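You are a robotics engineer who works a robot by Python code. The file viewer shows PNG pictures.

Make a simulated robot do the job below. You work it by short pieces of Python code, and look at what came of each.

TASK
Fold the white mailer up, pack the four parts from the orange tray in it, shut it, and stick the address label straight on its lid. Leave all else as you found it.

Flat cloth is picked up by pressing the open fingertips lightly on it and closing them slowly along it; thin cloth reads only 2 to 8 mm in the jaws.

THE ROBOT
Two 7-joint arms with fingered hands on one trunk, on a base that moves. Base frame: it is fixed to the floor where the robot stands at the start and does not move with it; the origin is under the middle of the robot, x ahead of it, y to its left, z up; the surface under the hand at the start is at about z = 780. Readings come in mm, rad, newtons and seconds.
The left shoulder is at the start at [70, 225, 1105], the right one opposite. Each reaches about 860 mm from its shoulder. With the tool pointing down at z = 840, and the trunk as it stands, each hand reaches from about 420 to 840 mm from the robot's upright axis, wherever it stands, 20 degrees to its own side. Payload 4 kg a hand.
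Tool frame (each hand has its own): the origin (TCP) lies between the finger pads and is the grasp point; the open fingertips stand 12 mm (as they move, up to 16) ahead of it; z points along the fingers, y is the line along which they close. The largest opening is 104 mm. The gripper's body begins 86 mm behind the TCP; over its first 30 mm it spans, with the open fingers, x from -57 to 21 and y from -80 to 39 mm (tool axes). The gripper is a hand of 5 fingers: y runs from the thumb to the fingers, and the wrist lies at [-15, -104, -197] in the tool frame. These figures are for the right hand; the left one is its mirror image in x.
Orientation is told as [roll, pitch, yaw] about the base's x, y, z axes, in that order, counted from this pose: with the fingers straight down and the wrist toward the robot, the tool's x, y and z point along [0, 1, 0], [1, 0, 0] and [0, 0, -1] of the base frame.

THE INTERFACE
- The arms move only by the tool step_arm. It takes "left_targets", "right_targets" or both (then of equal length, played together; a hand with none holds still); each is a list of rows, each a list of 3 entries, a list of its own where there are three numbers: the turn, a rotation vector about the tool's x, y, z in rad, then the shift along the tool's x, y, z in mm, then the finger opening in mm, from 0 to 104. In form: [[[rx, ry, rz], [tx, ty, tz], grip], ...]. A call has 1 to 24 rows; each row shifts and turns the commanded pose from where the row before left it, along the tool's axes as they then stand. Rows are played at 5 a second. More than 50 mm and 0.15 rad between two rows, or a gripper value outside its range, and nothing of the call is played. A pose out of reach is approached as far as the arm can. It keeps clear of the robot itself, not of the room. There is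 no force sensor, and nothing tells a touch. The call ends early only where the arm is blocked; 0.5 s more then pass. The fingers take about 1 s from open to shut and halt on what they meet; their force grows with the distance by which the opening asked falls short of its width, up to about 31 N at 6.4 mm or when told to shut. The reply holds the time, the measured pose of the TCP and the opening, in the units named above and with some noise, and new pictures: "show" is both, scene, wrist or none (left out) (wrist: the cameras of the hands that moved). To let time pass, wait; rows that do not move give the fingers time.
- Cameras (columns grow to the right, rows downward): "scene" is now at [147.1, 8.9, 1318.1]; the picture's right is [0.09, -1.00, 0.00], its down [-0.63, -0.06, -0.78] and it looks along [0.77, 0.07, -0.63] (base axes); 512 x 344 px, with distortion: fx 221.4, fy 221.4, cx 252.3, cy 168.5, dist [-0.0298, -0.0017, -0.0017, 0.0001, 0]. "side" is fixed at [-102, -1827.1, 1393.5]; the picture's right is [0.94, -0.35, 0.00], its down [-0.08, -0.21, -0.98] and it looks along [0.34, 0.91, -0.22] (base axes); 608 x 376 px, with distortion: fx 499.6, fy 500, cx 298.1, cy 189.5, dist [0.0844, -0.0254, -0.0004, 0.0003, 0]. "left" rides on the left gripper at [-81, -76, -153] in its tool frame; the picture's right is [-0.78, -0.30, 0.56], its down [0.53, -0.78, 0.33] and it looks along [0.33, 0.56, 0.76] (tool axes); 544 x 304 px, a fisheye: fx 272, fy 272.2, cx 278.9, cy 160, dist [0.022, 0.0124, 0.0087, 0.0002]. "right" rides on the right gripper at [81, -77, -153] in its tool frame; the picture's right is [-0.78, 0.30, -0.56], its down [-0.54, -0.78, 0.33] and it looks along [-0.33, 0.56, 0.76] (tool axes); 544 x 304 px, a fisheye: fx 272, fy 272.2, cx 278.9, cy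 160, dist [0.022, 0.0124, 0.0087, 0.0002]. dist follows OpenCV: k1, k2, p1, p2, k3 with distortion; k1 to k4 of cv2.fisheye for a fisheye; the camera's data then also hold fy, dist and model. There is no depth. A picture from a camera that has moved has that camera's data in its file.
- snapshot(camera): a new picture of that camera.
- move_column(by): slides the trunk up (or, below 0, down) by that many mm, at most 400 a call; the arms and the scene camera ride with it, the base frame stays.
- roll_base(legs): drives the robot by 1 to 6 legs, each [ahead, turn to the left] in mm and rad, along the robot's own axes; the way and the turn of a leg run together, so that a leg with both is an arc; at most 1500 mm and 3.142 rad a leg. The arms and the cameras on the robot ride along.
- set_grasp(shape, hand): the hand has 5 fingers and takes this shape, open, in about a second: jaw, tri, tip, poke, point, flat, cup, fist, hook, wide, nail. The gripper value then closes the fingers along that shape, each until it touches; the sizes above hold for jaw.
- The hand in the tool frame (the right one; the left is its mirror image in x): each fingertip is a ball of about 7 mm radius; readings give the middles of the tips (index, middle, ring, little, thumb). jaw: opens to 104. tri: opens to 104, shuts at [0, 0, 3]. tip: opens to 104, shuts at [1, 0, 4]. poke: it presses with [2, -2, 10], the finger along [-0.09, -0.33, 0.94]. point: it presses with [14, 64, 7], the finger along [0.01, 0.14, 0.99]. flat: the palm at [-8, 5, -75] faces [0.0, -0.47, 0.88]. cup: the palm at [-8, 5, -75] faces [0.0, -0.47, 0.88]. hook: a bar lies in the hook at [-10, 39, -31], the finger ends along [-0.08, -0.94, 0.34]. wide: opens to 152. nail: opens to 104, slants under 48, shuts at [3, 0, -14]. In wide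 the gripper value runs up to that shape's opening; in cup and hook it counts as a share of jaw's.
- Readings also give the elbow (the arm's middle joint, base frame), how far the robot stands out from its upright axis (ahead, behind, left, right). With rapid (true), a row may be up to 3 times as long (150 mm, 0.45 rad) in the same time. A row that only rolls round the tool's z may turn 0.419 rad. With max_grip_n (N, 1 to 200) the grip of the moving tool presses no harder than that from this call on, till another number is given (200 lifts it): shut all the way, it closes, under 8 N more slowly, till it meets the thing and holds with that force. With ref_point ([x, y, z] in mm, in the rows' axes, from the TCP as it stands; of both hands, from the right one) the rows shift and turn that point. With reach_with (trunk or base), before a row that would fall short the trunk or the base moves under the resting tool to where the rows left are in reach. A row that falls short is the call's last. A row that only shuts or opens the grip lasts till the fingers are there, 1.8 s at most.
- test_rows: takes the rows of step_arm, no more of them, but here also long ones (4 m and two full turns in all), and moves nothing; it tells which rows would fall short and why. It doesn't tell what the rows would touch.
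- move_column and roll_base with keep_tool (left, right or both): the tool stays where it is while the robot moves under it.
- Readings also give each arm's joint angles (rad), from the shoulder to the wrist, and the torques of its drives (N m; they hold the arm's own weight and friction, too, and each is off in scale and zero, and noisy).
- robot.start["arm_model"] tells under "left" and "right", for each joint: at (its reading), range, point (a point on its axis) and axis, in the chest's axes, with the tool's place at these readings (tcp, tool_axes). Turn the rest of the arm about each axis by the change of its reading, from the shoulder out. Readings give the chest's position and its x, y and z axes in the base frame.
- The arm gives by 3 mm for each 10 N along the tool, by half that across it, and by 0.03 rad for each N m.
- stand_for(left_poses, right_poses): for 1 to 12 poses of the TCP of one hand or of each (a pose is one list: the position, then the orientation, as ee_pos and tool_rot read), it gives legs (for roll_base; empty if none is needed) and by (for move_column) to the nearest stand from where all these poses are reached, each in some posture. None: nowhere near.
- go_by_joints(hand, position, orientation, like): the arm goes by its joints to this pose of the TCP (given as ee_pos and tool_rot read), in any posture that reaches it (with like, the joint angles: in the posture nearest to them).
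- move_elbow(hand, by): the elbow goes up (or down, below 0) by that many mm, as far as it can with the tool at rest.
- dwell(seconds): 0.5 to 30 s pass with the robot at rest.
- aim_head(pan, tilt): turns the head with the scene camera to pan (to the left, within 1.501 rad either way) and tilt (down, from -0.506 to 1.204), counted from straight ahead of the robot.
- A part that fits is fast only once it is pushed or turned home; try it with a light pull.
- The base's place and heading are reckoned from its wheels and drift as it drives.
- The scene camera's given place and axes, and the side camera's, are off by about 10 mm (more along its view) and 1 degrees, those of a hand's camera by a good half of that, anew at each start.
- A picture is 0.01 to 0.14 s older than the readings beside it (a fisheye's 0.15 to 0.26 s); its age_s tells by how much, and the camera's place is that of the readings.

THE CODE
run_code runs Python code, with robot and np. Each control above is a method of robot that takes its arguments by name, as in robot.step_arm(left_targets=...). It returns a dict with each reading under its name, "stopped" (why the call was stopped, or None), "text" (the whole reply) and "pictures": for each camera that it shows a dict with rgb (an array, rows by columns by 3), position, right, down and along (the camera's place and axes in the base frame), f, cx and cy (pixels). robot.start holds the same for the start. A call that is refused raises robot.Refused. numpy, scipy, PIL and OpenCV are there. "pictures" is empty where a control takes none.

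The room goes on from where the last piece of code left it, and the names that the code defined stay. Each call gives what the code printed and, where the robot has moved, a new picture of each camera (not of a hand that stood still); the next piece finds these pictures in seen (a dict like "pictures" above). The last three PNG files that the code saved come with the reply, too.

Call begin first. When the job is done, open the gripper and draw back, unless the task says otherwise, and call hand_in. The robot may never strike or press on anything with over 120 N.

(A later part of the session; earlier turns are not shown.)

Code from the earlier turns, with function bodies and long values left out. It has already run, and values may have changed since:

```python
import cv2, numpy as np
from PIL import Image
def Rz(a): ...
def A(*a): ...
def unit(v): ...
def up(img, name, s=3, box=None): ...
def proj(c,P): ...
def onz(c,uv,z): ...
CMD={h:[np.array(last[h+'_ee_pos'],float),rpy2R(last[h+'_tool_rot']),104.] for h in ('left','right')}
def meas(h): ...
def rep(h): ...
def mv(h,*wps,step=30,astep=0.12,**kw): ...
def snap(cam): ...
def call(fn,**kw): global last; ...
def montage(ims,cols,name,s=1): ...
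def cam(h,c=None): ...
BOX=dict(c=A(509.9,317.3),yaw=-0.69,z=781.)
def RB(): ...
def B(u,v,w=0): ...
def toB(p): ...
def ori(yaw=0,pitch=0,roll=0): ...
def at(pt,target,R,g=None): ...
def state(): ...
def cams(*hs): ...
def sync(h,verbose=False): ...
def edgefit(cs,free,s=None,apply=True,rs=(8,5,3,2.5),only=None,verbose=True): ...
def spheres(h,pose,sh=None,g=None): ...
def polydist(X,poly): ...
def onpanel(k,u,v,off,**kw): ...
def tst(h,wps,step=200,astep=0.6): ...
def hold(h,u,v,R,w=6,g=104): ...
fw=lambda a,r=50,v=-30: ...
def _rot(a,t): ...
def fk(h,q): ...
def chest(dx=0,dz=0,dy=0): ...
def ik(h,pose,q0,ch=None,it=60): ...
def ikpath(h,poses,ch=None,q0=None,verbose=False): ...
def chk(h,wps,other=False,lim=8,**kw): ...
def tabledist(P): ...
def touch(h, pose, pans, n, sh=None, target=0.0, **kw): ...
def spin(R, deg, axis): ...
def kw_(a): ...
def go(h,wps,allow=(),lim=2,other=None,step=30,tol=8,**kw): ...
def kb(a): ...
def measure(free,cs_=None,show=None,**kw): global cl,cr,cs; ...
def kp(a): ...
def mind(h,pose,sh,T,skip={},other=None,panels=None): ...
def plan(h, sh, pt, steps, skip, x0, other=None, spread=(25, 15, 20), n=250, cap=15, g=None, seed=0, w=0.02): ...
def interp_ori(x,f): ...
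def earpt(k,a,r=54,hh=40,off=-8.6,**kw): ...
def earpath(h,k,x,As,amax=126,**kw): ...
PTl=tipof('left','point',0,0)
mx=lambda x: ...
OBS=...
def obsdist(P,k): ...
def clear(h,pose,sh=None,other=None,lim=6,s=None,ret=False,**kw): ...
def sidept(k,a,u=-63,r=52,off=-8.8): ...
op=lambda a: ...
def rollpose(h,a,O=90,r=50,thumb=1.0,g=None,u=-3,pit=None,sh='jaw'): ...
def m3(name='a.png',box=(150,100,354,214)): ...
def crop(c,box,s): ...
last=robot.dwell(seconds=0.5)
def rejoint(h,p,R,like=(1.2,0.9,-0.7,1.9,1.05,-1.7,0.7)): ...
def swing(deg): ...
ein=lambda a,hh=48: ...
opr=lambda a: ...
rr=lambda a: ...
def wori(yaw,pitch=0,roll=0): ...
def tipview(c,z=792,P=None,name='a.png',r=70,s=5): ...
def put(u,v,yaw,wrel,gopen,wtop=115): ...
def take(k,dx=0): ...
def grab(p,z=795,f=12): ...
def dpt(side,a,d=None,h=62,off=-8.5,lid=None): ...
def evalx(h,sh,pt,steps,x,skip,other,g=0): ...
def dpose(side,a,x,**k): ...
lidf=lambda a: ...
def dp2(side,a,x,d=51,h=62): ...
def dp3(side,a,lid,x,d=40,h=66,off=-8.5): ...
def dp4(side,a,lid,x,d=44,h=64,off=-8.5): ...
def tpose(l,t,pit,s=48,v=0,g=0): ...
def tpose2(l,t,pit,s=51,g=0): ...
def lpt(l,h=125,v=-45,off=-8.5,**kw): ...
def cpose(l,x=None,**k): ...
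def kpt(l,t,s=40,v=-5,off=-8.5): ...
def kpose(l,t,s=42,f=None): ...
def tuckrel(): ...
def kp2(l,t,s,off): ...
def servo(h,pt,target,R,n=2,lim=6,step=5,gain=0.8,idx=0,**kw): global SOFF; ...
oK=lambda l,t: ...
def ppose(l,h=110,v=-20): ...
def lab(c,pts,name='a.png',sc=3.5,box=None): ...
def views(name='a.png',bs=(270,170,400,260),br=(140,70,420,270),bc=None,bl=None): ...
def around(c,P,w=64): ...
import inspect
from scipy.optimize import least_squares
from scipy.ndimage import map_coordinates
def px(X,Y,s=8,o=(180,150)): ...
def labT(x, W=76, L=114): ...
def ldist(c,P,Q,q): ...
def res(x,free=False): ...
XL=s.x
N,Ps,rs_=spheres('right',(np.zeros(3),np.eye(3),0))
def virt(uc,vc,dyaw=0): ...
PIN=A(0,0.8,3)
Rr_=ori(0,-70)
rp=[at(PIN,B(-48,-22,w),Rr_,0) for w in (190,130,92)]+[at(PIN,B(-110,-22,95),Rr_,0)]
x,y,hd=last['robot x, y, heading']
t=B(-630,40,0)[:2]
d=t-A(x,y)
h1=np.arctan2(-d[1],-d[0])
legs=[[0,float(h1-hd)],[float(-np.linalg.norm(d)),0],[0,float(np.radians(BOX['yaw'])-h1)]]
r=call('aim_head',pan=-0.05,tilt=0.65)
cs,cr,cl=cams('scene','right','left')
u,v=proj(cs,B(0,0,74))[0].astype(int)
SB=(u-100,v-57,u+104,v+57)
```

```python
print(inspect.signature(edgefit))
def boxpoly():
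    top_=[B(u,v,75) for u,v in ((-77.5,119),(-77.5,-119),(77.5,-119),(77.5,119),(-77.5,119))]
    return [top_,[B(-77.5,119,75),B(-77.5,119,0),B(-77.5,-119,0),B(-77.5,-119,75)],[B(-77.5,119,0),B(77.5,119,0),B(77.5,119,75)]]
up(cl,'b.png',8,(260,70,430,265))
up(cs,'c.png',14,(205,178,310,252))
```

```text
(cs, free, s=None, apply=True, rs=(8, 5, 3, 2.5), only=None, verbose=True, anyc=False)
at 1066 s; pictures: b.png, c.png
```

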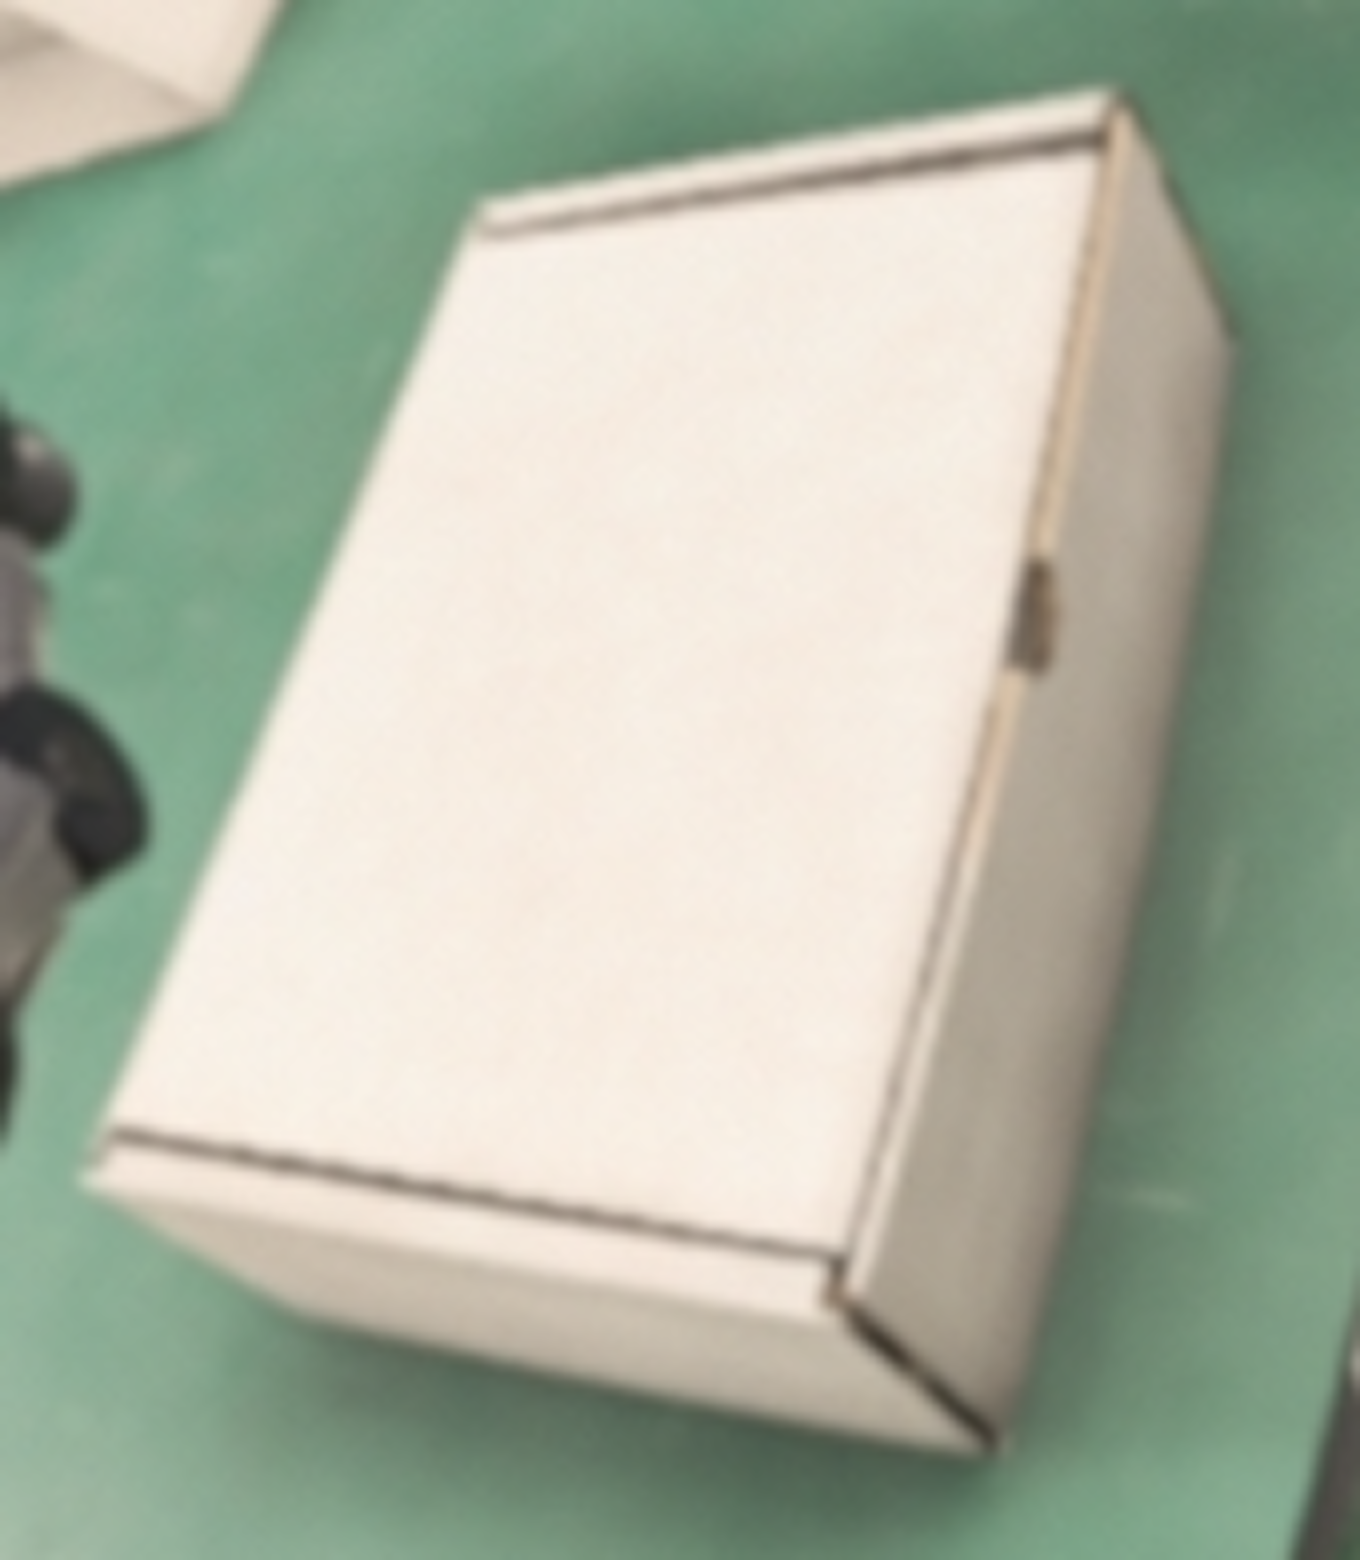

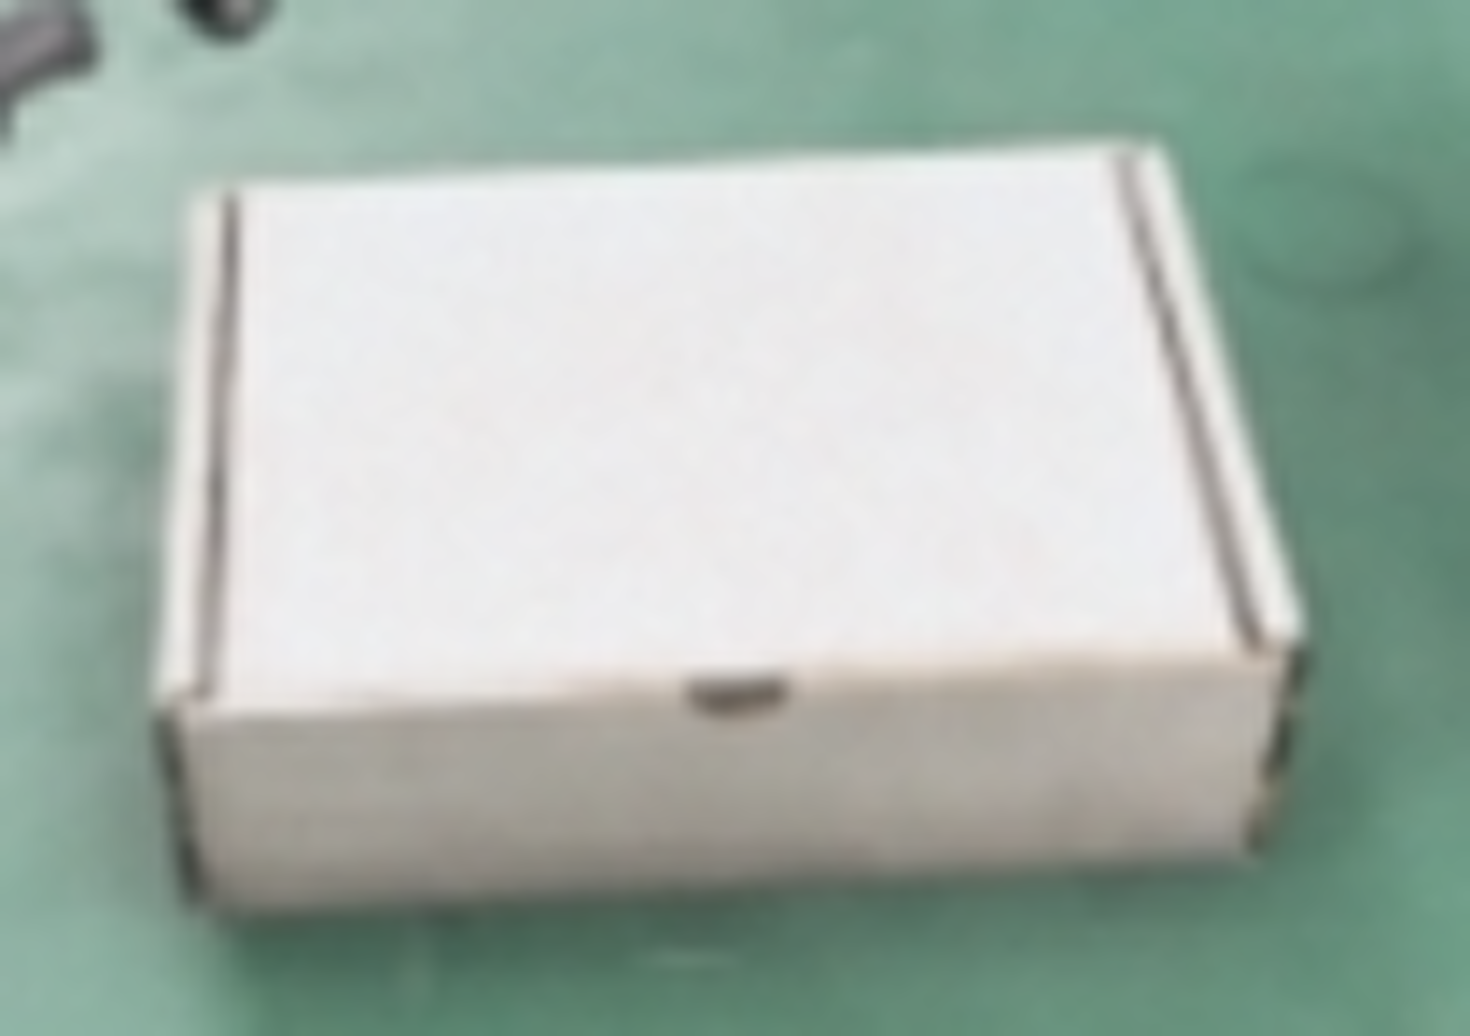

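```python
o1=(260,70); o2=(205,178)
obsL=[((1,1,1),px(78,1183,8,o1)),((1,-1,1),px(480,203,8,o1)),((-1,-1,1),px(1118,88,8,o1)),((-1,-1,0),px(1238,345,8,o1)),((-1,1,0),px(997,1456,8,o1)),((1,1,0),px(298,1316,8,o1)),((-1,1,1),px(835,1315,8,o1))]
obsS=[((1,1,1),px(190,190,14,o2)),((1,-1,1),px(1162,140,14,o2)),((-1,-1,1),px(1308,638,14,o2)),((-1,1,1),px(155,708,14,o2)),((-1,1,0),px(190,915,14,o2)),((-1,-1,0),px(1268,858,14,o2))]
def bres(x,obs):
    r=[]
    for c,ob in obs:
        for (a,b,w),q in ob:
            P=A(x[0],x[1],x[3])+Rz(x[2])@A(a*x[4],b*x[5],w*x[6]); r+=list(proj(c,P)[0]-q)
    return r+[(x[3]-781)*0.3,(x[4]-77)*.5,(x[5]-120)*.5,(x[6]-76)*.3]
for obs in ([(cl,obsL)],[(cs,obsS)],[(cl,obsL),(cs,obsS)]):
    s=least_squares(bres,[382,324,10,781,77,120,76],args=(obs,)); print(np.round(s.x,1),np.round(np.std(s.fun),2))
edgefit([cl,cr,cs],['cx','cy','yaw'] if False else ['x','y','yaw'],anyc=True,apply=False)
```

```text
[383.  328.9  10.5 780.6  77.7 119.3  74.8] 0.41
[382.3 327.8  10.7 780.9  76.9 120.   75.7] 0.18
[383.8 328.3  10.5 779.7  77.9 119.9  74.8] 0.37
x=384.4(0.4) y=327.8(0.3) yaw=9.9(0.2) n [46, 7, 84] med 1.04
at 1066 s; pictures: none, as the robot has not moved
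```

```python
BOX['c']=A(383.3,328.2); BOX['yaw']=10.45
C,Rl=labT(XL); FE=(C[2]+C[3])/2+A(1,0,-1); print(FE)
Rr_=ori(0,-70)
w=[at(FE,B(75,-150,165),Rr_,0),at(FE,B(55.5,-20.5,150),Rr_,0),at(FE,B(55.5,-20.5,105),Rr_,0)]
print(chk('right',w,other=tuple(CMD['left']),lim=25),tst('right',w))
go('right',w,other=tuple(CMD['left']),step=18,astep=0.05)
cs,cr,cl=cams('scene','right','left')
print(last['right_joint angles'],last['right_elbow'])
def labw(x=None):
    pm,Rm=meas('right'); C,_=labT(XL if x is None else x); Cw=pm+C@Rm.T; return list(Cw)+[Cw[0]]
def tgt(w=75): return [B(u,v,w) for u,v in ((-58.5,17.5),(-58.5,-58.5),(55.5,-58.5),(55.5,17.5),(-58.5,17.5))]
def v4(name='a.png',polys=None):
    polys=[labw()]+boxpoly()[:1] if polys is None else polys
    P=B(0,-20,85); ims=[]
    for c,w_ in ((cl,80),(cr,160),(cs,48)):
        b=around(c,P,w_); ims.append(lab(c,polys,None,480/w_,b)[:660,:960])
    sd=snap('side'); b=(185,165,285,233); ims.append(lab(sd,[],None,9.6,b))
    ims=[cv2.resize(i,(960,660)) for i in ims]; montage(ims,2,name)
v4()
print(np.round(toB(np.array(labw()[:4])),1))
```

```text
[  2.978  -1.103 104.558]
clear every row is in reach
r: p[346.  298.2 920.7] err[ 0.1  0.8 -2.1] aerr[-0.2 -0.1 -0. ] g1.8
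[0.164, 0.222, -0.689, 1.799, -1.504, -0.709, 1.593] [-58.2, 4.1, 845.9]
[[-48.4  17.5 146.3]
 [-48.9 -58.5 145.8]
 [ 56.4 -59.  102.3]
 [ 57.   17.  102.8]]
at 1071 s; pictures: scene, right, side, a.png
```

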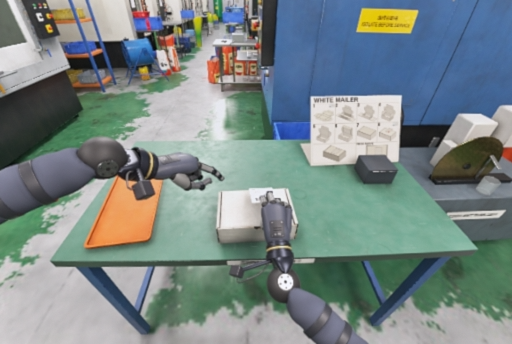

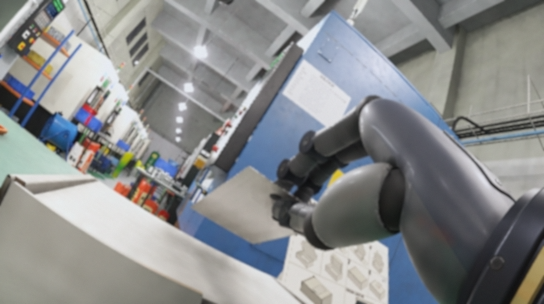

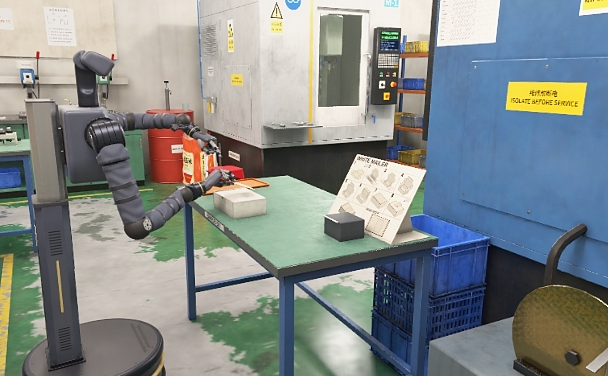

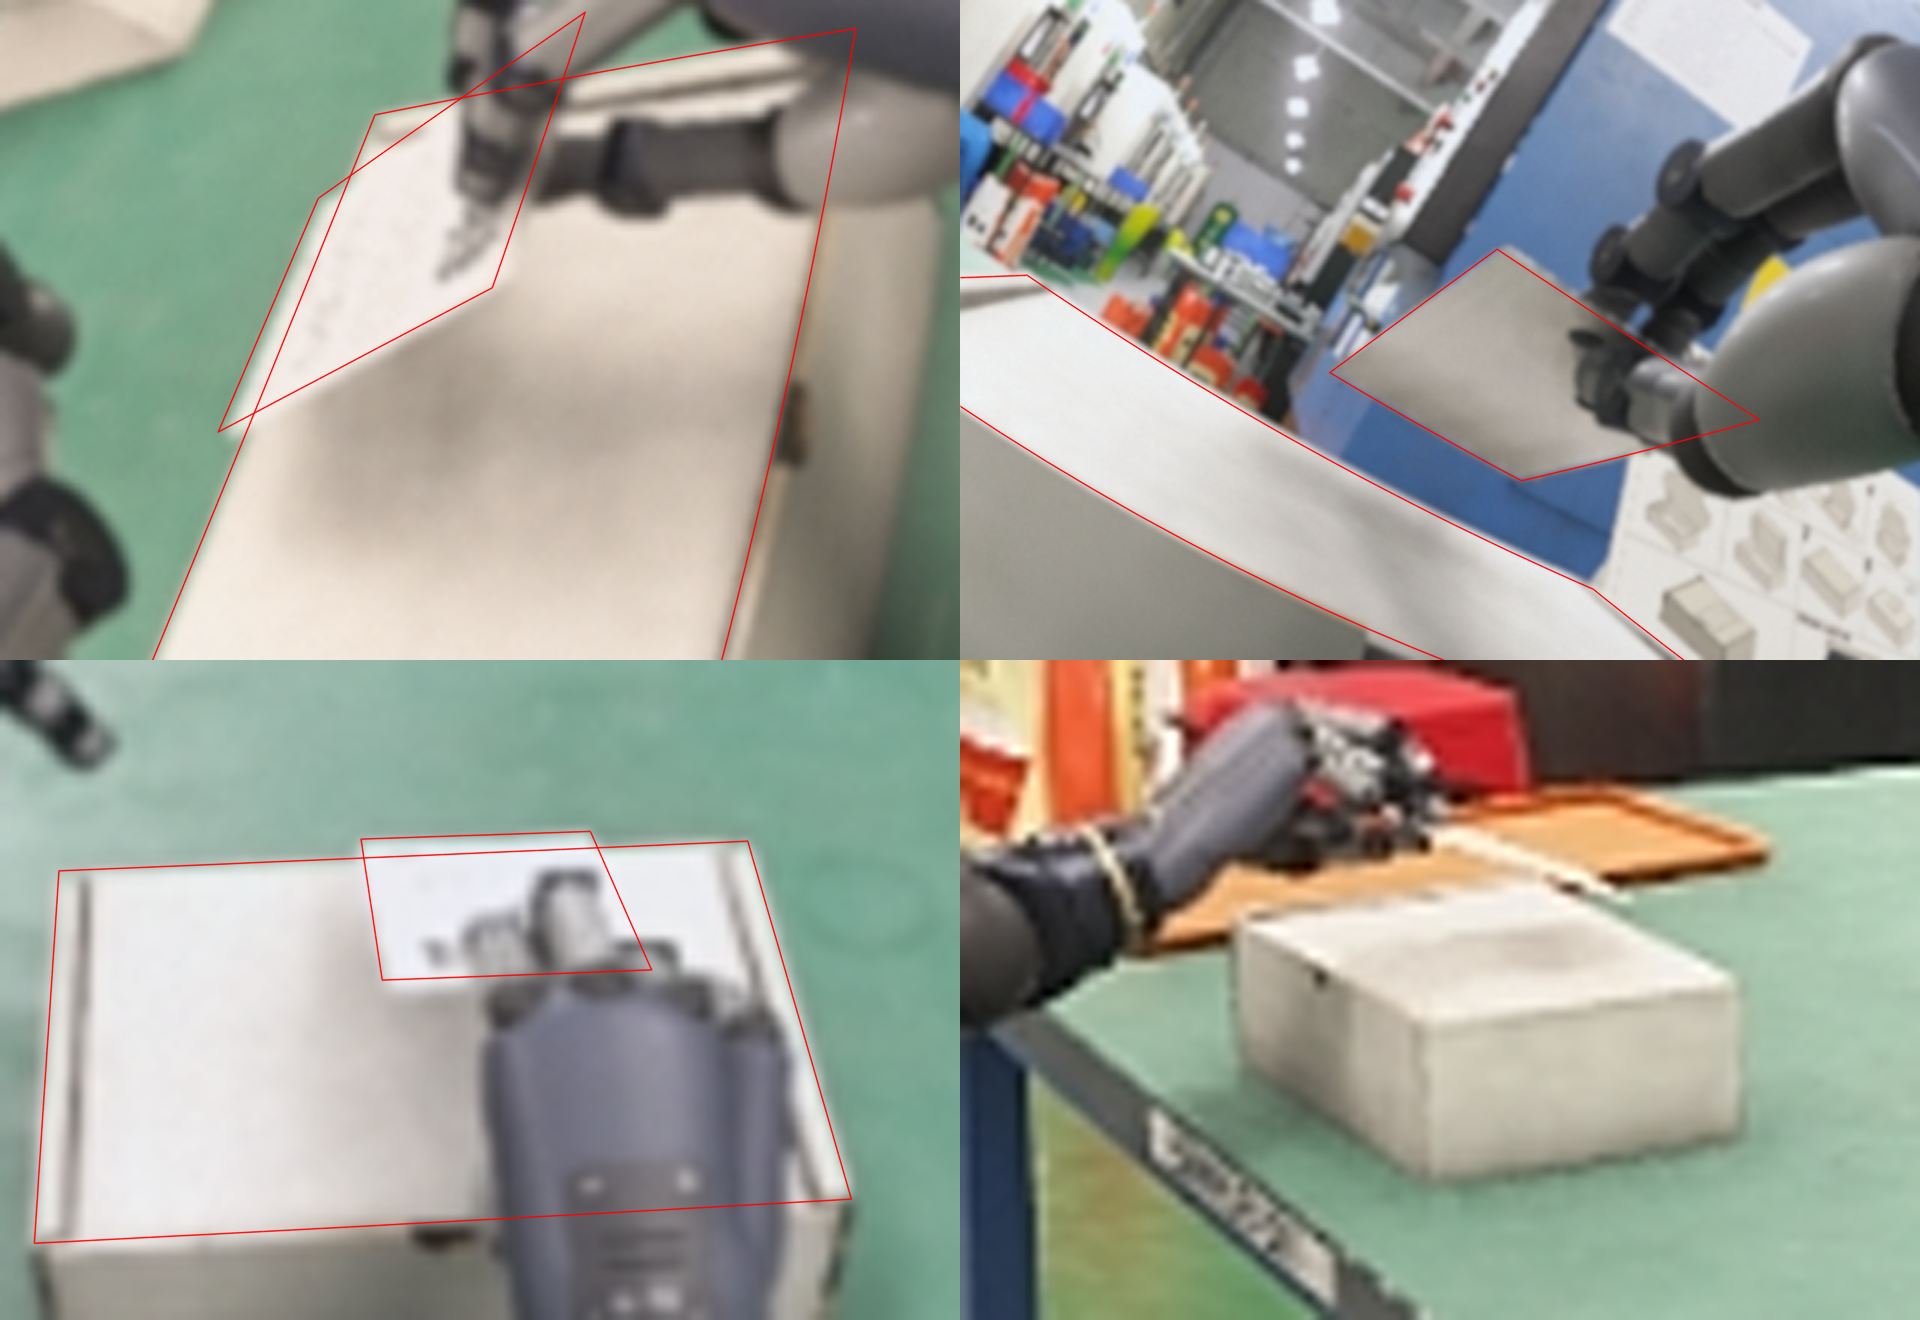

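```python
Rl_=ori(-70,0,0)
w=[at(PTl,B(42,0,165),Rl_,0)]
print(chk('left',w,other=tuple(CMD['right']),lim=30),tst('left',w))
go('left',w,other=tuple(CMD['right']),step=20,astep=0.08)
cs,cr,cl=cams('scene','right','left')
v4()
up(cl,'b.png',6,around(cl,B(0,-20,100),130))
print(around(cl,B(0,-20,100),130))
```

```text
clear every row is in reach
l: p[405.4 396.6 945. ] err[-0.7 -0.3 -1. ] aerr[-0.1  0.  -0.3] g0.0
(206, 41, 466, 219)
at 1074 s; pictures: scene, left, side, a.png, b.png
```

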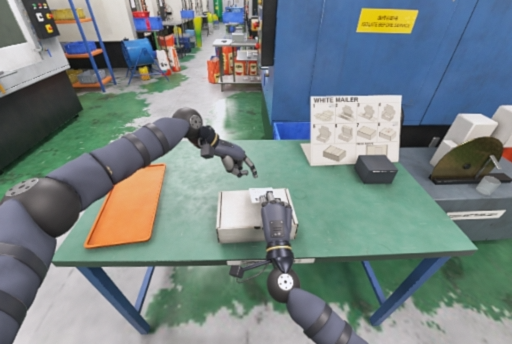

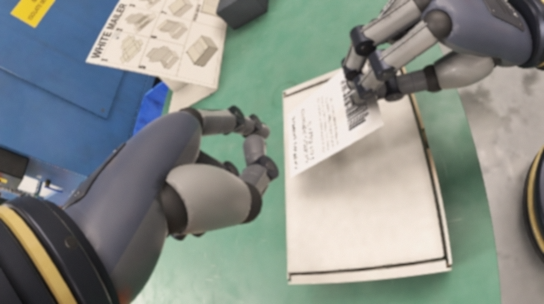

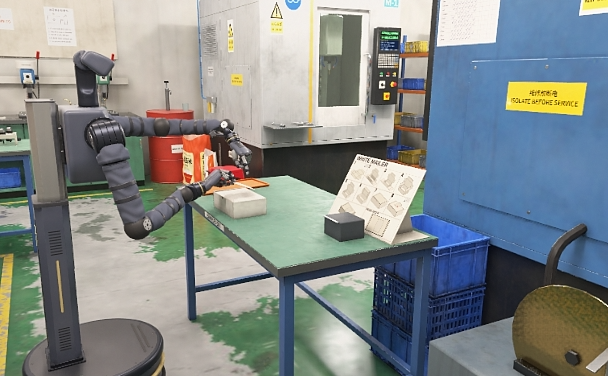

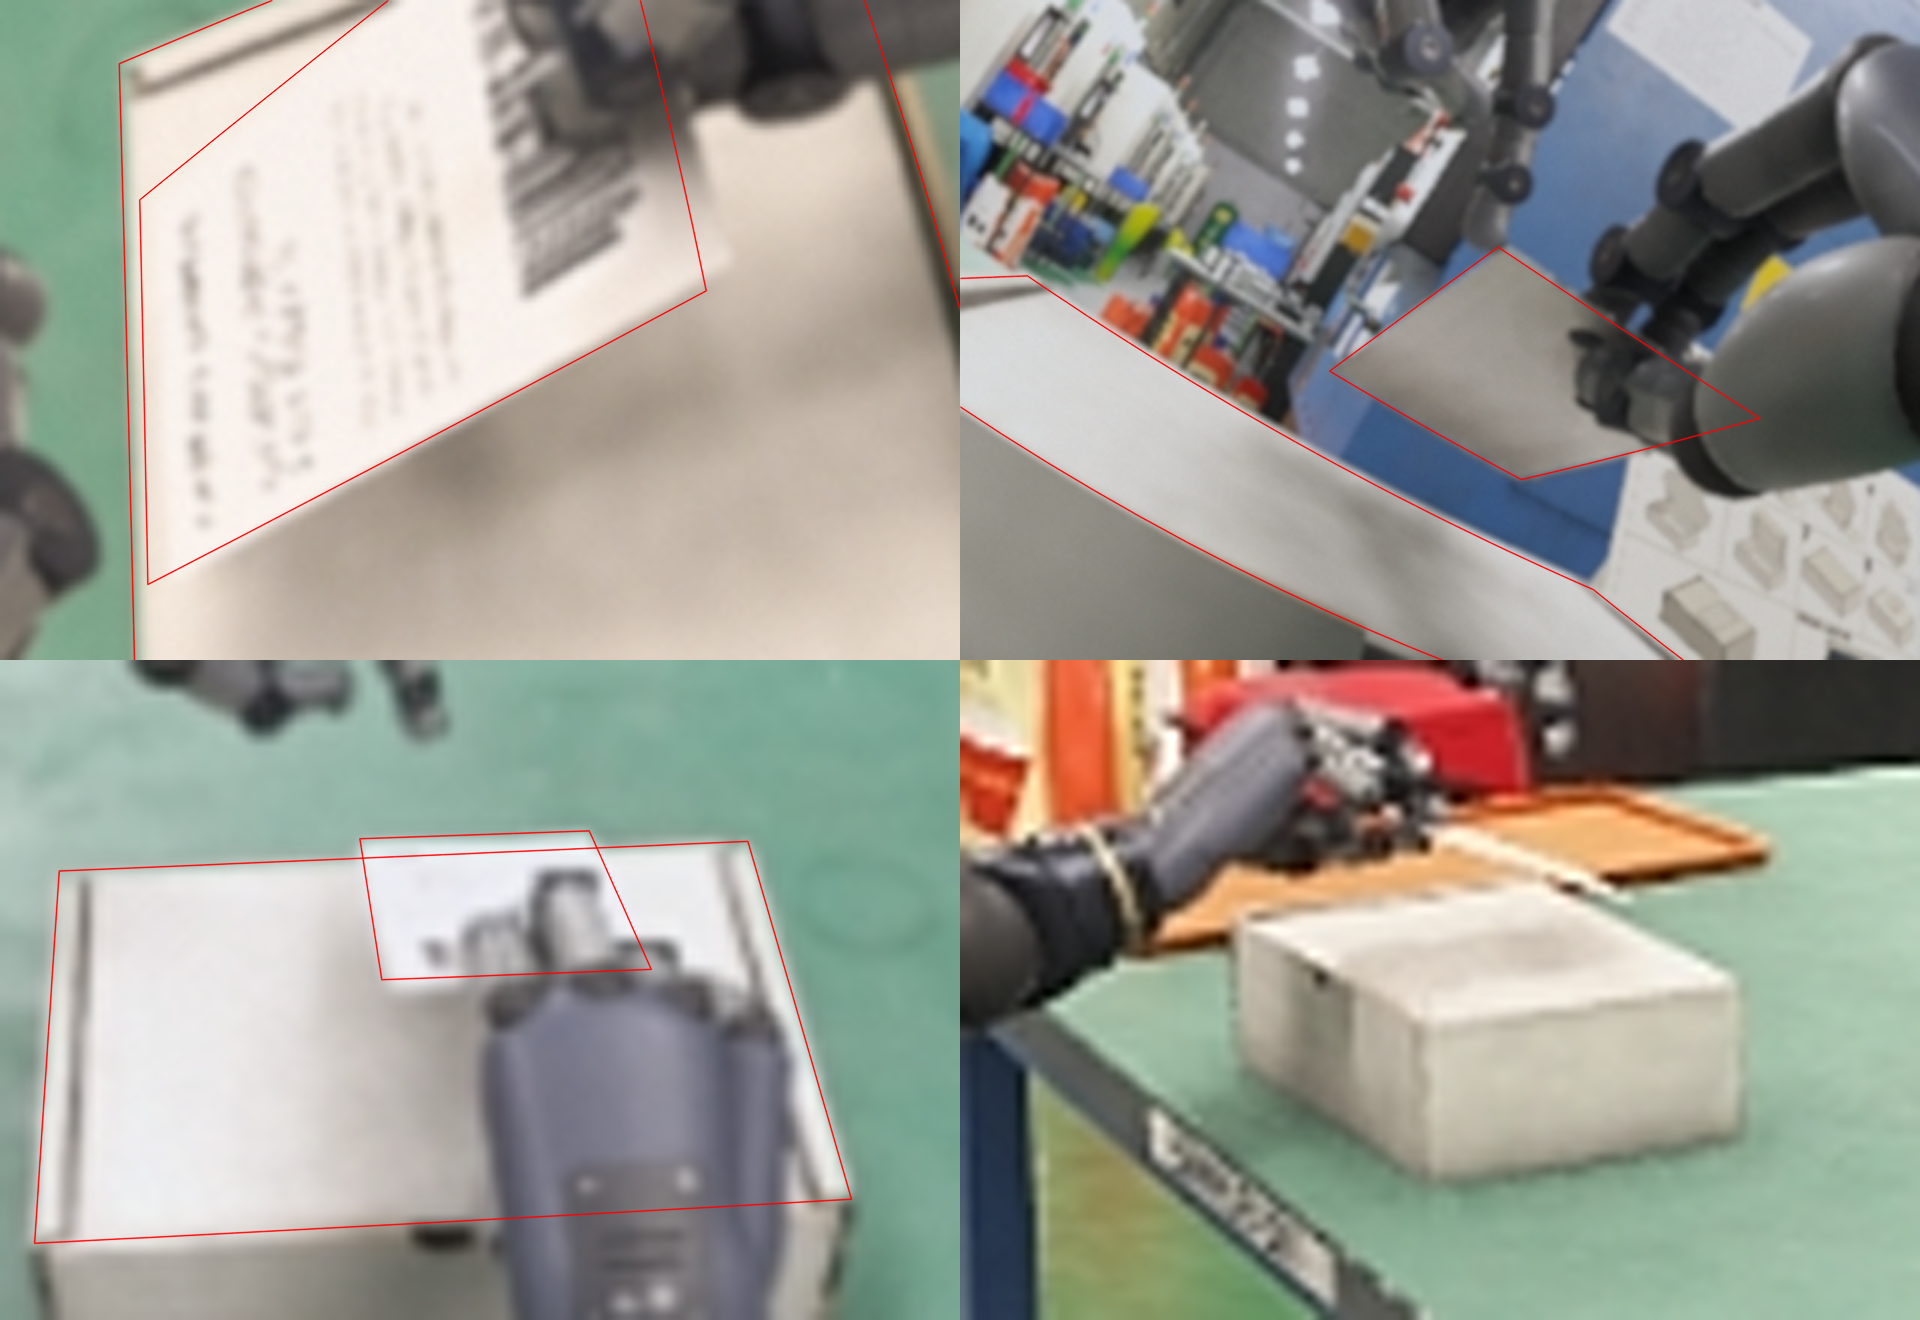

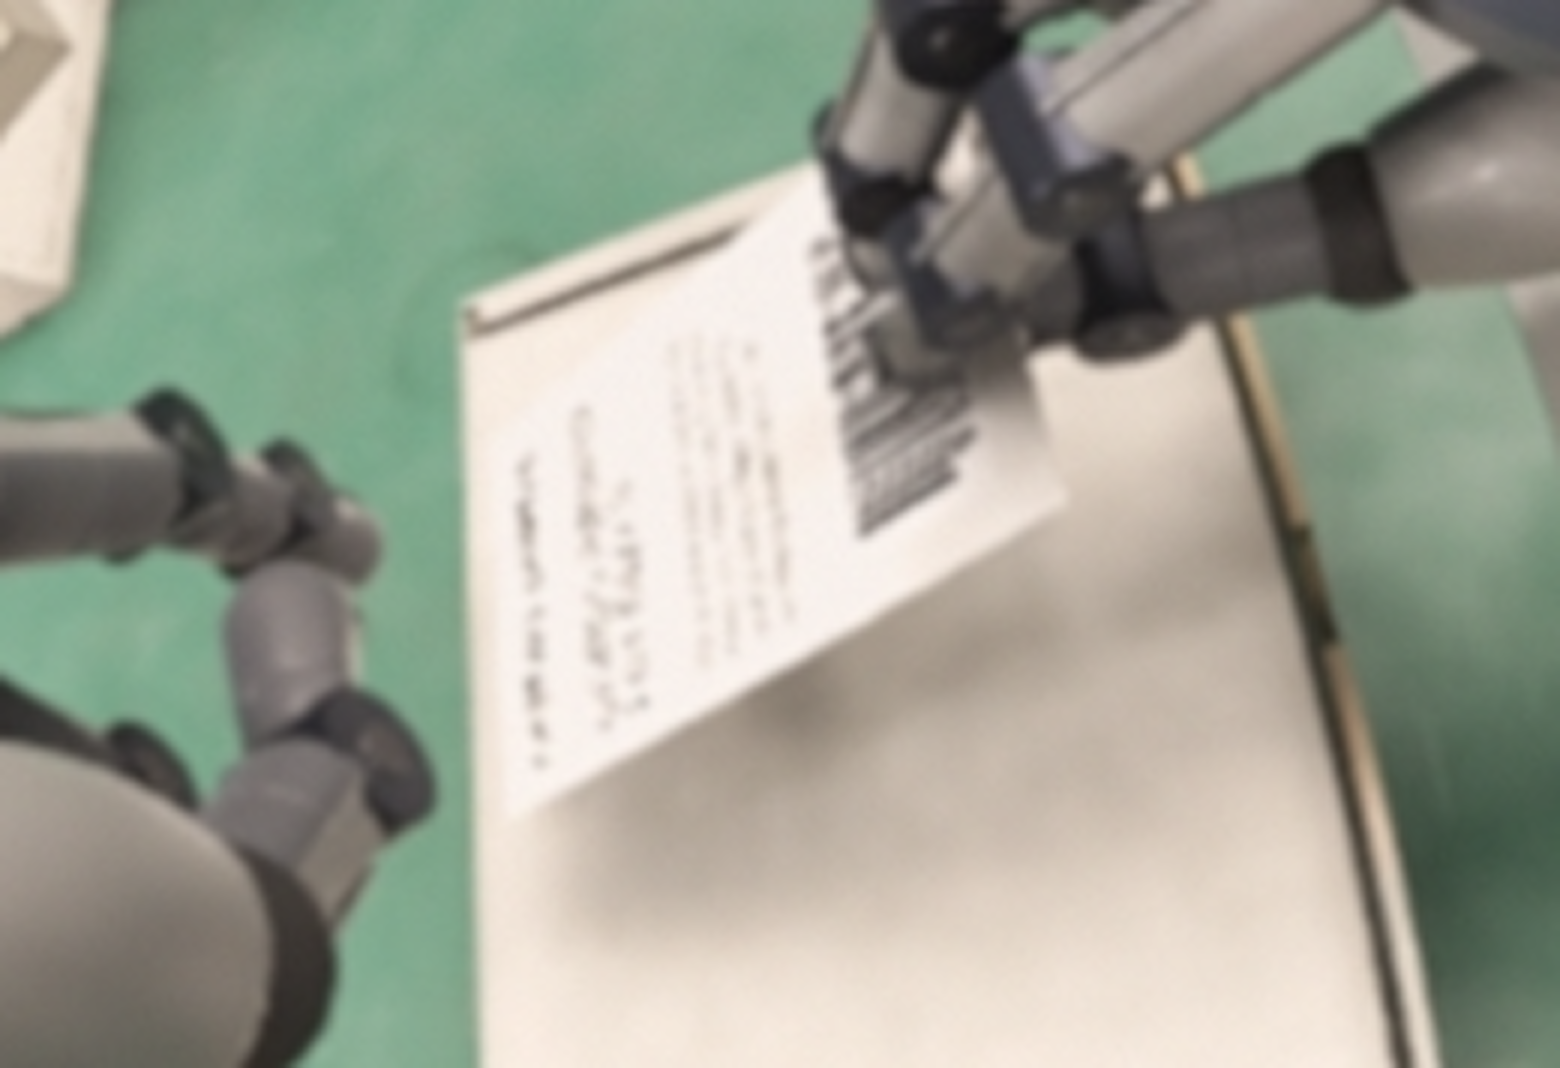

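```python
o3=(206,41); q=lambda X,Y: px(X,Y,6,o3)
pm,Rm=meas('right')
def res2(x):
    C,Rl=labT(x,x[6],x[7]); Cw=pm+C@Rm.T; uv=proj(cr,Cw)
    r=list(uv[0]-px(546,125))+list(uv[3]-px(100,457))+list(uv[2]-px(600,743))
    r+=[ldist(cr,Cw[0],Cw[1],px(770,265)),ldist(cr,Cw[0],Cw[1],px(970,400)),ldist(cr,Cw[1],Cw[2],px(810,692)),ldist(cr,Cw[1],Cw[2],px(925,661))]
    r=[0.5*a for a in r]
    Cl=Cw+x[8:11]; uv=proj(cl,Cl)
    r+=list(uv[0]-q(1072,497))+list(uv[3]-q(512,822))+list(uv[2]-q(490,438))+[ldist(cl,Cl[1],Cl[2],q(812,165)),ldist(cl,Cl[0],Cl[1],q(1030,365))]
    r+=[0.3*(Rl[:,1]@(A(0,0.8,3)-x[3:6])),(x[6]-76)*.3,(x[7]-114)*.3]+list(0.3*x[8:11])
    return r
s=least_squares(res2,list(XL)+[76,114,0,0,0]); print(np.round(s.x,1),np.round(s.fun,2))
C,_=labT(s.x,s.x[6],s.x[7]); Cw=pm+C@Rm.T+s.x[8:11]; print(np.round(toB(Cw),1))
for nm,pt in (('BR',q(460,300)),('back',q(481,1060)),('right',q(810,160)),('front',q(1195,160)),('front',q(1440,1050)),('notch',q(1310,520)),('notch',q(1345,645))):
    print(nm,np.round(toB(onz(cl,pt,781+75)),1))
XL2=s.x[:6].copy()
```

```text
[  2.9   1.3  -0.    1.3   3.9 -10.9  75.2 112.4  -0.7  -0.7   0.5] [ 1.15  0.19 -1.32 -0.1  -0.6  -0.04 -0.05  0.07 -0.01  0.18 -0.42  0.77 -0.14 -0.51 -0.04 -0.32 -0.01 -0.56 -0.72 -0.23 -0.49 -0.21 -0.22  0.16]
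[[-53.   15.8 148.3]
 [-51.3 -59.4 148. ]
 [ 52.2 -56.9 104.3]
 [ 50.5  18.3 104.6]]
BR [[  76.1 -119.4   75. ]]
back [[76.  49.7 75. ]]
right [[  -8.8 -119.1   75. ]]
front [[-81.5 -86.1  75. ]]
front [[-82.  75.  75.]]
notch [[-81.1 -10.1  75. ]]
notch [[-81.2  12.   75. ]]
at 1074 s; pictures: none, as the robot has not moved
```

```python
def avgcam(h,n=6):
    cs_=[]
    for i in range(n):
        if i: robot.dwell(seconds=0.5)
        cs_.append(cam(h))
    c=dict(cs_[-1]); c['f32']=np.mean([k['rgb'].astype(float) for k in cs_],0); c['rgb']=np.clip(c['f32'],0,255).astype(np.uint8)
    for k in ('position','right','down','along'): c[k]=np.mean([np.array(z[k],float) for z in cs_],0)
    return c
ca=avgcam('left')
def trace(c,img,P,Q,t0=0.08,t1=0.92,n=25,r=4,sign=0):
    pts=[]
    for t in np.linspace(t0,t1,n):
        a,b=proj(c,np.array([P+(Q-P)*t,P+(Q-P)*(t+0.01)])); d=unit(b-a); nn=A(-d[1],d[0]); ss=np.arange(-r,r+.01,0.25)
        prof=np.mean([map_coordinates(img,(a[None]+k*d+ss[:,None]*nn)[:,::-1].T,order=3) for k in (-1,0,1)],0)
        g=np.gradient(prof); g=np.abs(g) if sign==0 else sign*g; i=np.argmax(g)
        w=np.clip(g-0.5*g[i],0,None)*(np.abs(ss-ss[i])<1.6); pts.append(a+nn*(w@ss/w.sum()))
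    return np.array(pts)
f=ca['f32']; br=cv2.GaussianBlur(f[...,2]-0.0*f[...,0],(0,0),0.6); lum=f.mean(2)
far=trace(ca,br,Cw[3],Cw[2]); lef=trace(ca,lum,Cw[0],Cw[3],0.15,0.9); back=trace(ca,f[...,0],B(76,100,75),B(76,-110,75)); rig=trace(ca,br,Cw[1],Cw[2],0.55,0.95,12)
def line_uv(pts,w):
    T=np.array([toB(onz(ca,p_,781+w)).ravel() for p_ in pts]); k=np.polyfit(T[:,1],T[:,0],1); return f'u0={k[1]:.1f} yaw={-np.degrees(np.arctan(k[0])):.2f} sd={np.std(T[:,0]-np.polyval(k,T[:,1])):.2f}'
print('far',line_uv(far,104),'| back',line_uv(back,75)); print('cam',np.round(toB(ca['position'])))
im=cv2.resize(np.clip((f[41:219,206:466]-190)*4,0,255).astype(np.uint8),None,fx=6,fy=6,interpolation=cv2.INTER_CUBIC)
for p_ in np.vstack([far,lef,back,rig]): cv2.circle(im,tuple(((p_+.5-A(206,41))*6-.5).round().astype(int).tolist()),2,(255,0,0),-1)
Image.fromarray(im).save('b.png')
def res3(x):
    C,Rl=labT(x,76,114); Cl=pm+C@Rm.T
    r=[ldist(ca,Cl[3],Cl[2],p_) for p_ in far[::2]]+[ldist(ca,Cl[0],Cl[3],p_) for p_ in lef[::2]]+[ldist(ca,Cl[1],Cl[2],p_) for p_ in rig[::2]]
    r+=list(proj(ca,Cl[0])[0]-q(1072,497))+[ldist(ca,Cl[0],Cl[1],q(1030,365))]
    return r+[0.3*(Rl[:,1]@(A(0,0.8,3)-x[3:6])),0.5*x[2],0.3*(x[0]-2.5)]
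s=least_squares(res3,XL2); print(np.round(s.x,1),np.round(s.fun,1)); C,_=labT(s.x); print(np.round(toB(pm+C@Rm.T),1))
```

```text
far u0=49.4 yaw=4.57 sd=4.07 | back u0=76.4 yaw=0.01 sd=0.12
cam [-76. 112. 318.]
[  3.4   1.6  -1.7  -2.    2.2 -10.1] [-4.4  2.4  2.7  2.7 -4.1  3.3 -3.9 -3.8  3.6  3.8  3.8 -3.3 -3.1 -0.3 -0.4 -0.3 -0.2 -0.3 -0.2 -0.   0.1  0.2  0.3  0.5  0.5  0.6  2.   3.  -1.7 -1.4 -1.2
 -1.1 -0.3  0.2 -0.3 -0.2 -0.9  0.3]
[[-52.6  13.5 145. ]
 [-49.7 -62.5 146.6]
 [ 54.9 -59.4 101.3]
 [ 52.   16.6  99.7]]
at 1076 s; pictures: scene, side, b.png
```

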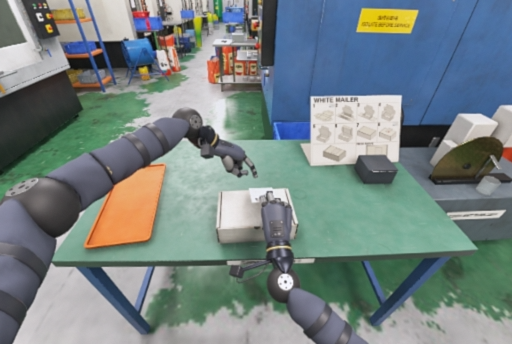

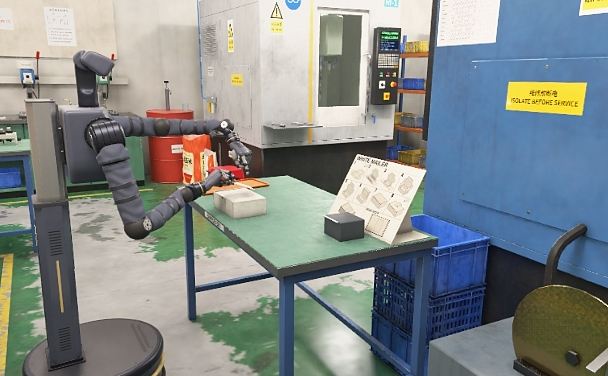

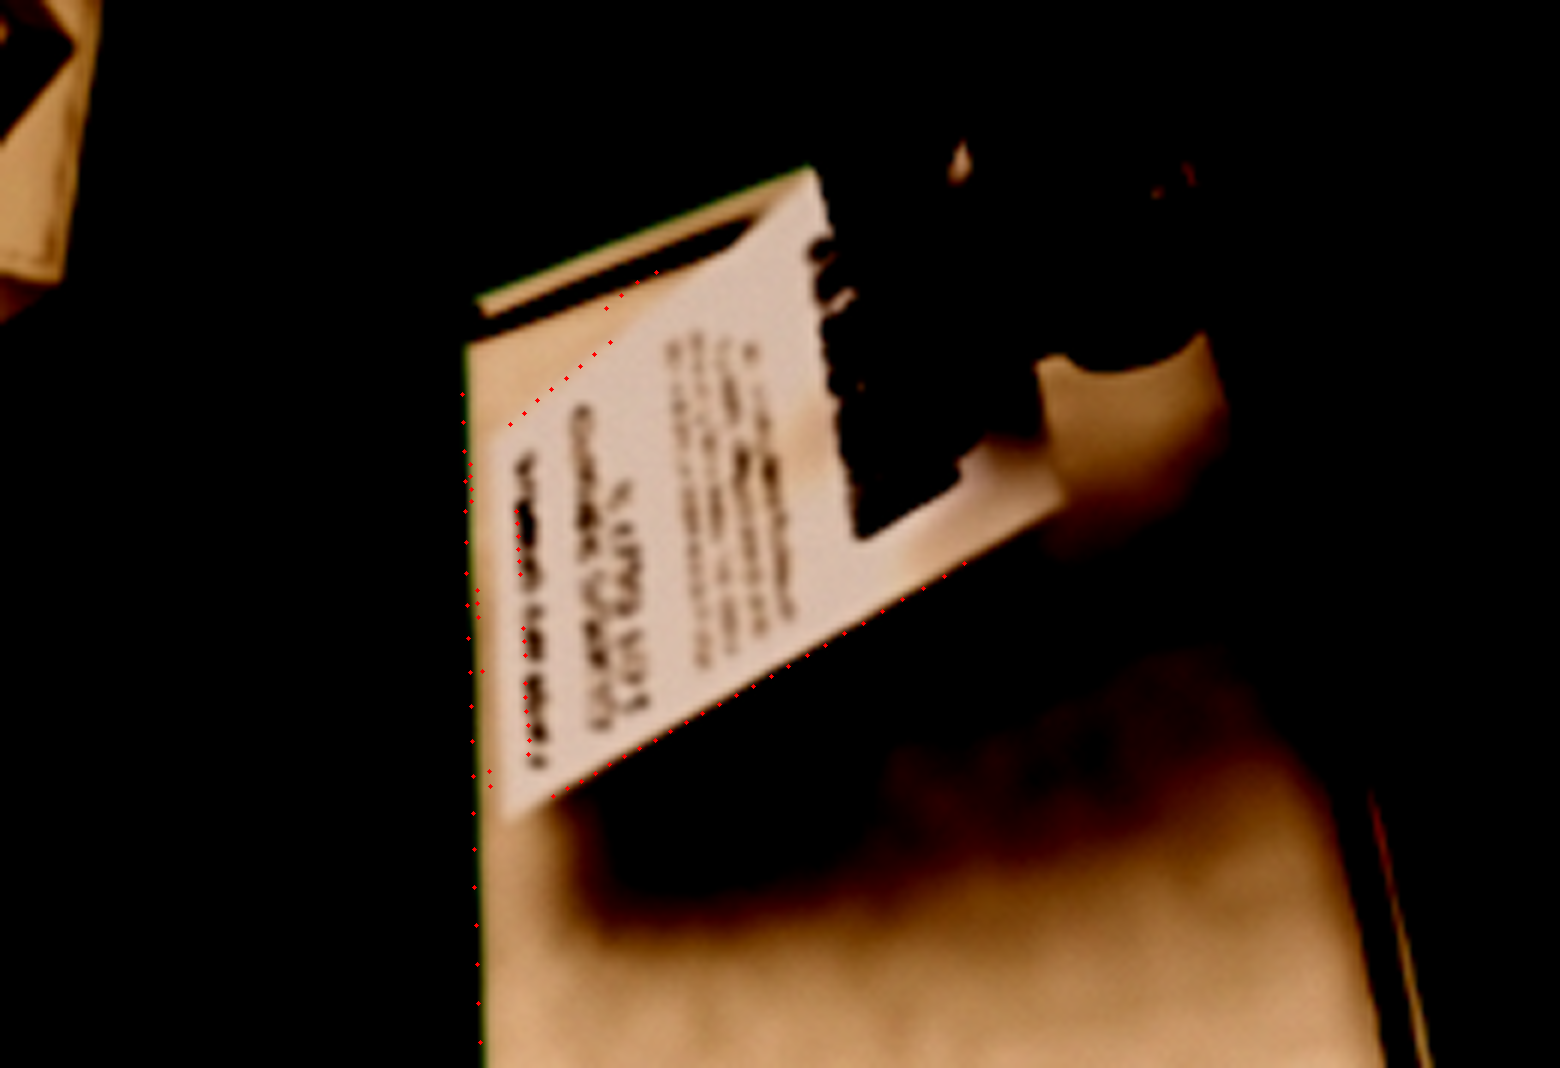

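```python
far=trace(ca,br,Cw[3],Cw[2],r=1.5); print('far',line_uv(far,104))
# text line ridge
def ridge(p0,p1,r=2.5,n=30):
    d=unit(p1-p0); nn=A(-d[1],d[0]); ss=np.arange(-r,r+.01,.25); out=[]
    for t in np.linspace(0,1,n):
        a=p0+(p1-p0)*t; prof=map_coordinates(lum,(a[None]+ss[:,None]*nn)[:,::-1].T,order=3); w=np.clip(prof.max()-prof-3,0,None); out.append(a+nn*(w@ss/w.sum()))
    return np.array(out)
t1=ridge(q(524,460),q(540,762)); print('text',line_uv(t1,107))
bc=np.array([q(812,243),q(860,540)]); print('bar',line_uv(np.vstack([bc,bc.mean(0)]),132))
rig=trace(ca,br,Cw[1],Cw[2],0.6,0.95,12,r=1.8)
s=least_squares(res3,XL2); print(np.round(s.x,1),np.round(s.fun,1)); C,_=labT(s.x); print(np.round(toB(pm+C@Rm.T),1))
# scene camera
sa=avgcam('scene'); fs=sa['f32'][...,0]
Cs=pm+C@Rm.T
farS=trace(sa,fs,Cs[3],Cs[2],0.15,0.85,15,r=3); b1=trace(sa,fs,B(76,105,75),B(76,35,75),0,1,15,r=3); b2=trace(sa,fs,B(76,-75,75),B(76,-105,75),0,1,6,r=3)
def line_uv2(c,pts,w):
    T=np.array([toB(onz(c,p_,781+w)).ravel() for p_ in pts]); k=np.polyfit(T[:,1],T[:,0],1); return f'u0={k[1]:.1f} yaw={-np.degrees(np.arctan(k[0])):.2f} sd={np.std(T[:,0]-np.polyval(k,T[:,1])):.2f}'
print('scene far',line_uv2(sa,farS,103),'back',line_uv2(sa,np.vstack([b1,b2]),75))
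```

```text
far u0=52.4 yaw=0.72 sd=0.11
text u0=43.8 yaw=0.05 sd=0.27
bar u0=-21.7 yaw=-0.47 sd=0.08
[  2.4   1.8   0.4  -1.    2.  -10.6] [-0.1 -0.1 -0.2 -0.1 -0.2 -0.   0.   0.2  0.2  0.1  0.1  0.  -0.  -0.1 -0.2 -0.2 -0.2 -0.3 -0.2 -0.1 -0.   0.1  0.1  0.2  0.2  0.3  1.5 -0.5 -0.3 -0.3 -0.1
 -0.2 -0.3  0.6 -0.6 -0.2  0.2 -0. ]
[[-52.7  14.5 146.3]
 [-50.5 -61.4 145.1]
 [ 54.8 -57.8 101.6]
 [ 52.6  18.2 102.8]]
scene far u0=56.5 yaw=-11.96 sd=3.82 back u0=76.5 yaw=0.45 sd=0.56
at 1079 s; pictures: scene, side
```

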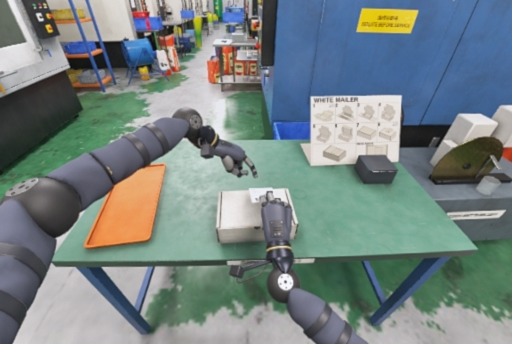

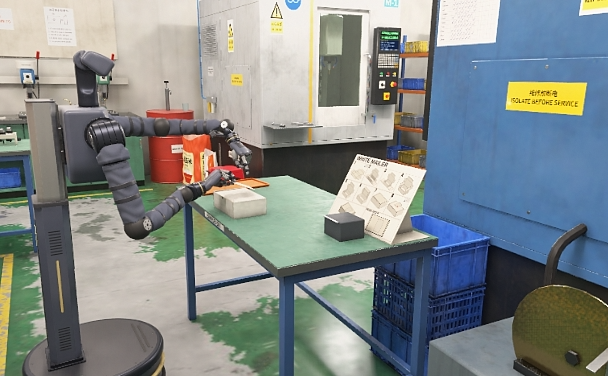

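```python
XL=np.array([2.5,0.5,0.3,0.5,2.5,-10.7])
p,R,g=CMD['right']
w=[(p+RB()@A(2.5,-0.3,-24),R,0)]
print(chk('right',w,other=tuple(CMD['left']),lim=15))
mv('right',*w,step=5)
cs,cr,cl=cams('scene','right','left')
pm,Rm=meas('right'); print(np.round(toB(np.array(labw()[:4])),1),toB(pm+Rm@PIN))
v4(polys=[labw()])
```

```text
clear
r: p[348.4 298.4 897.7] err[ 0.   0.8 -1.1] aerr[-0.2 -0.  -0.1] g1.2
[[-49.1  15.6 122.9]
 [-48.8 -60.4 122.5]
 [ 56.6 -59.8  78.9]
 [ 56.2  16.2  79.3]] [-36.633 -22.982 116.427]
at 1080 s; pictures: scene, right, side, a.png
```

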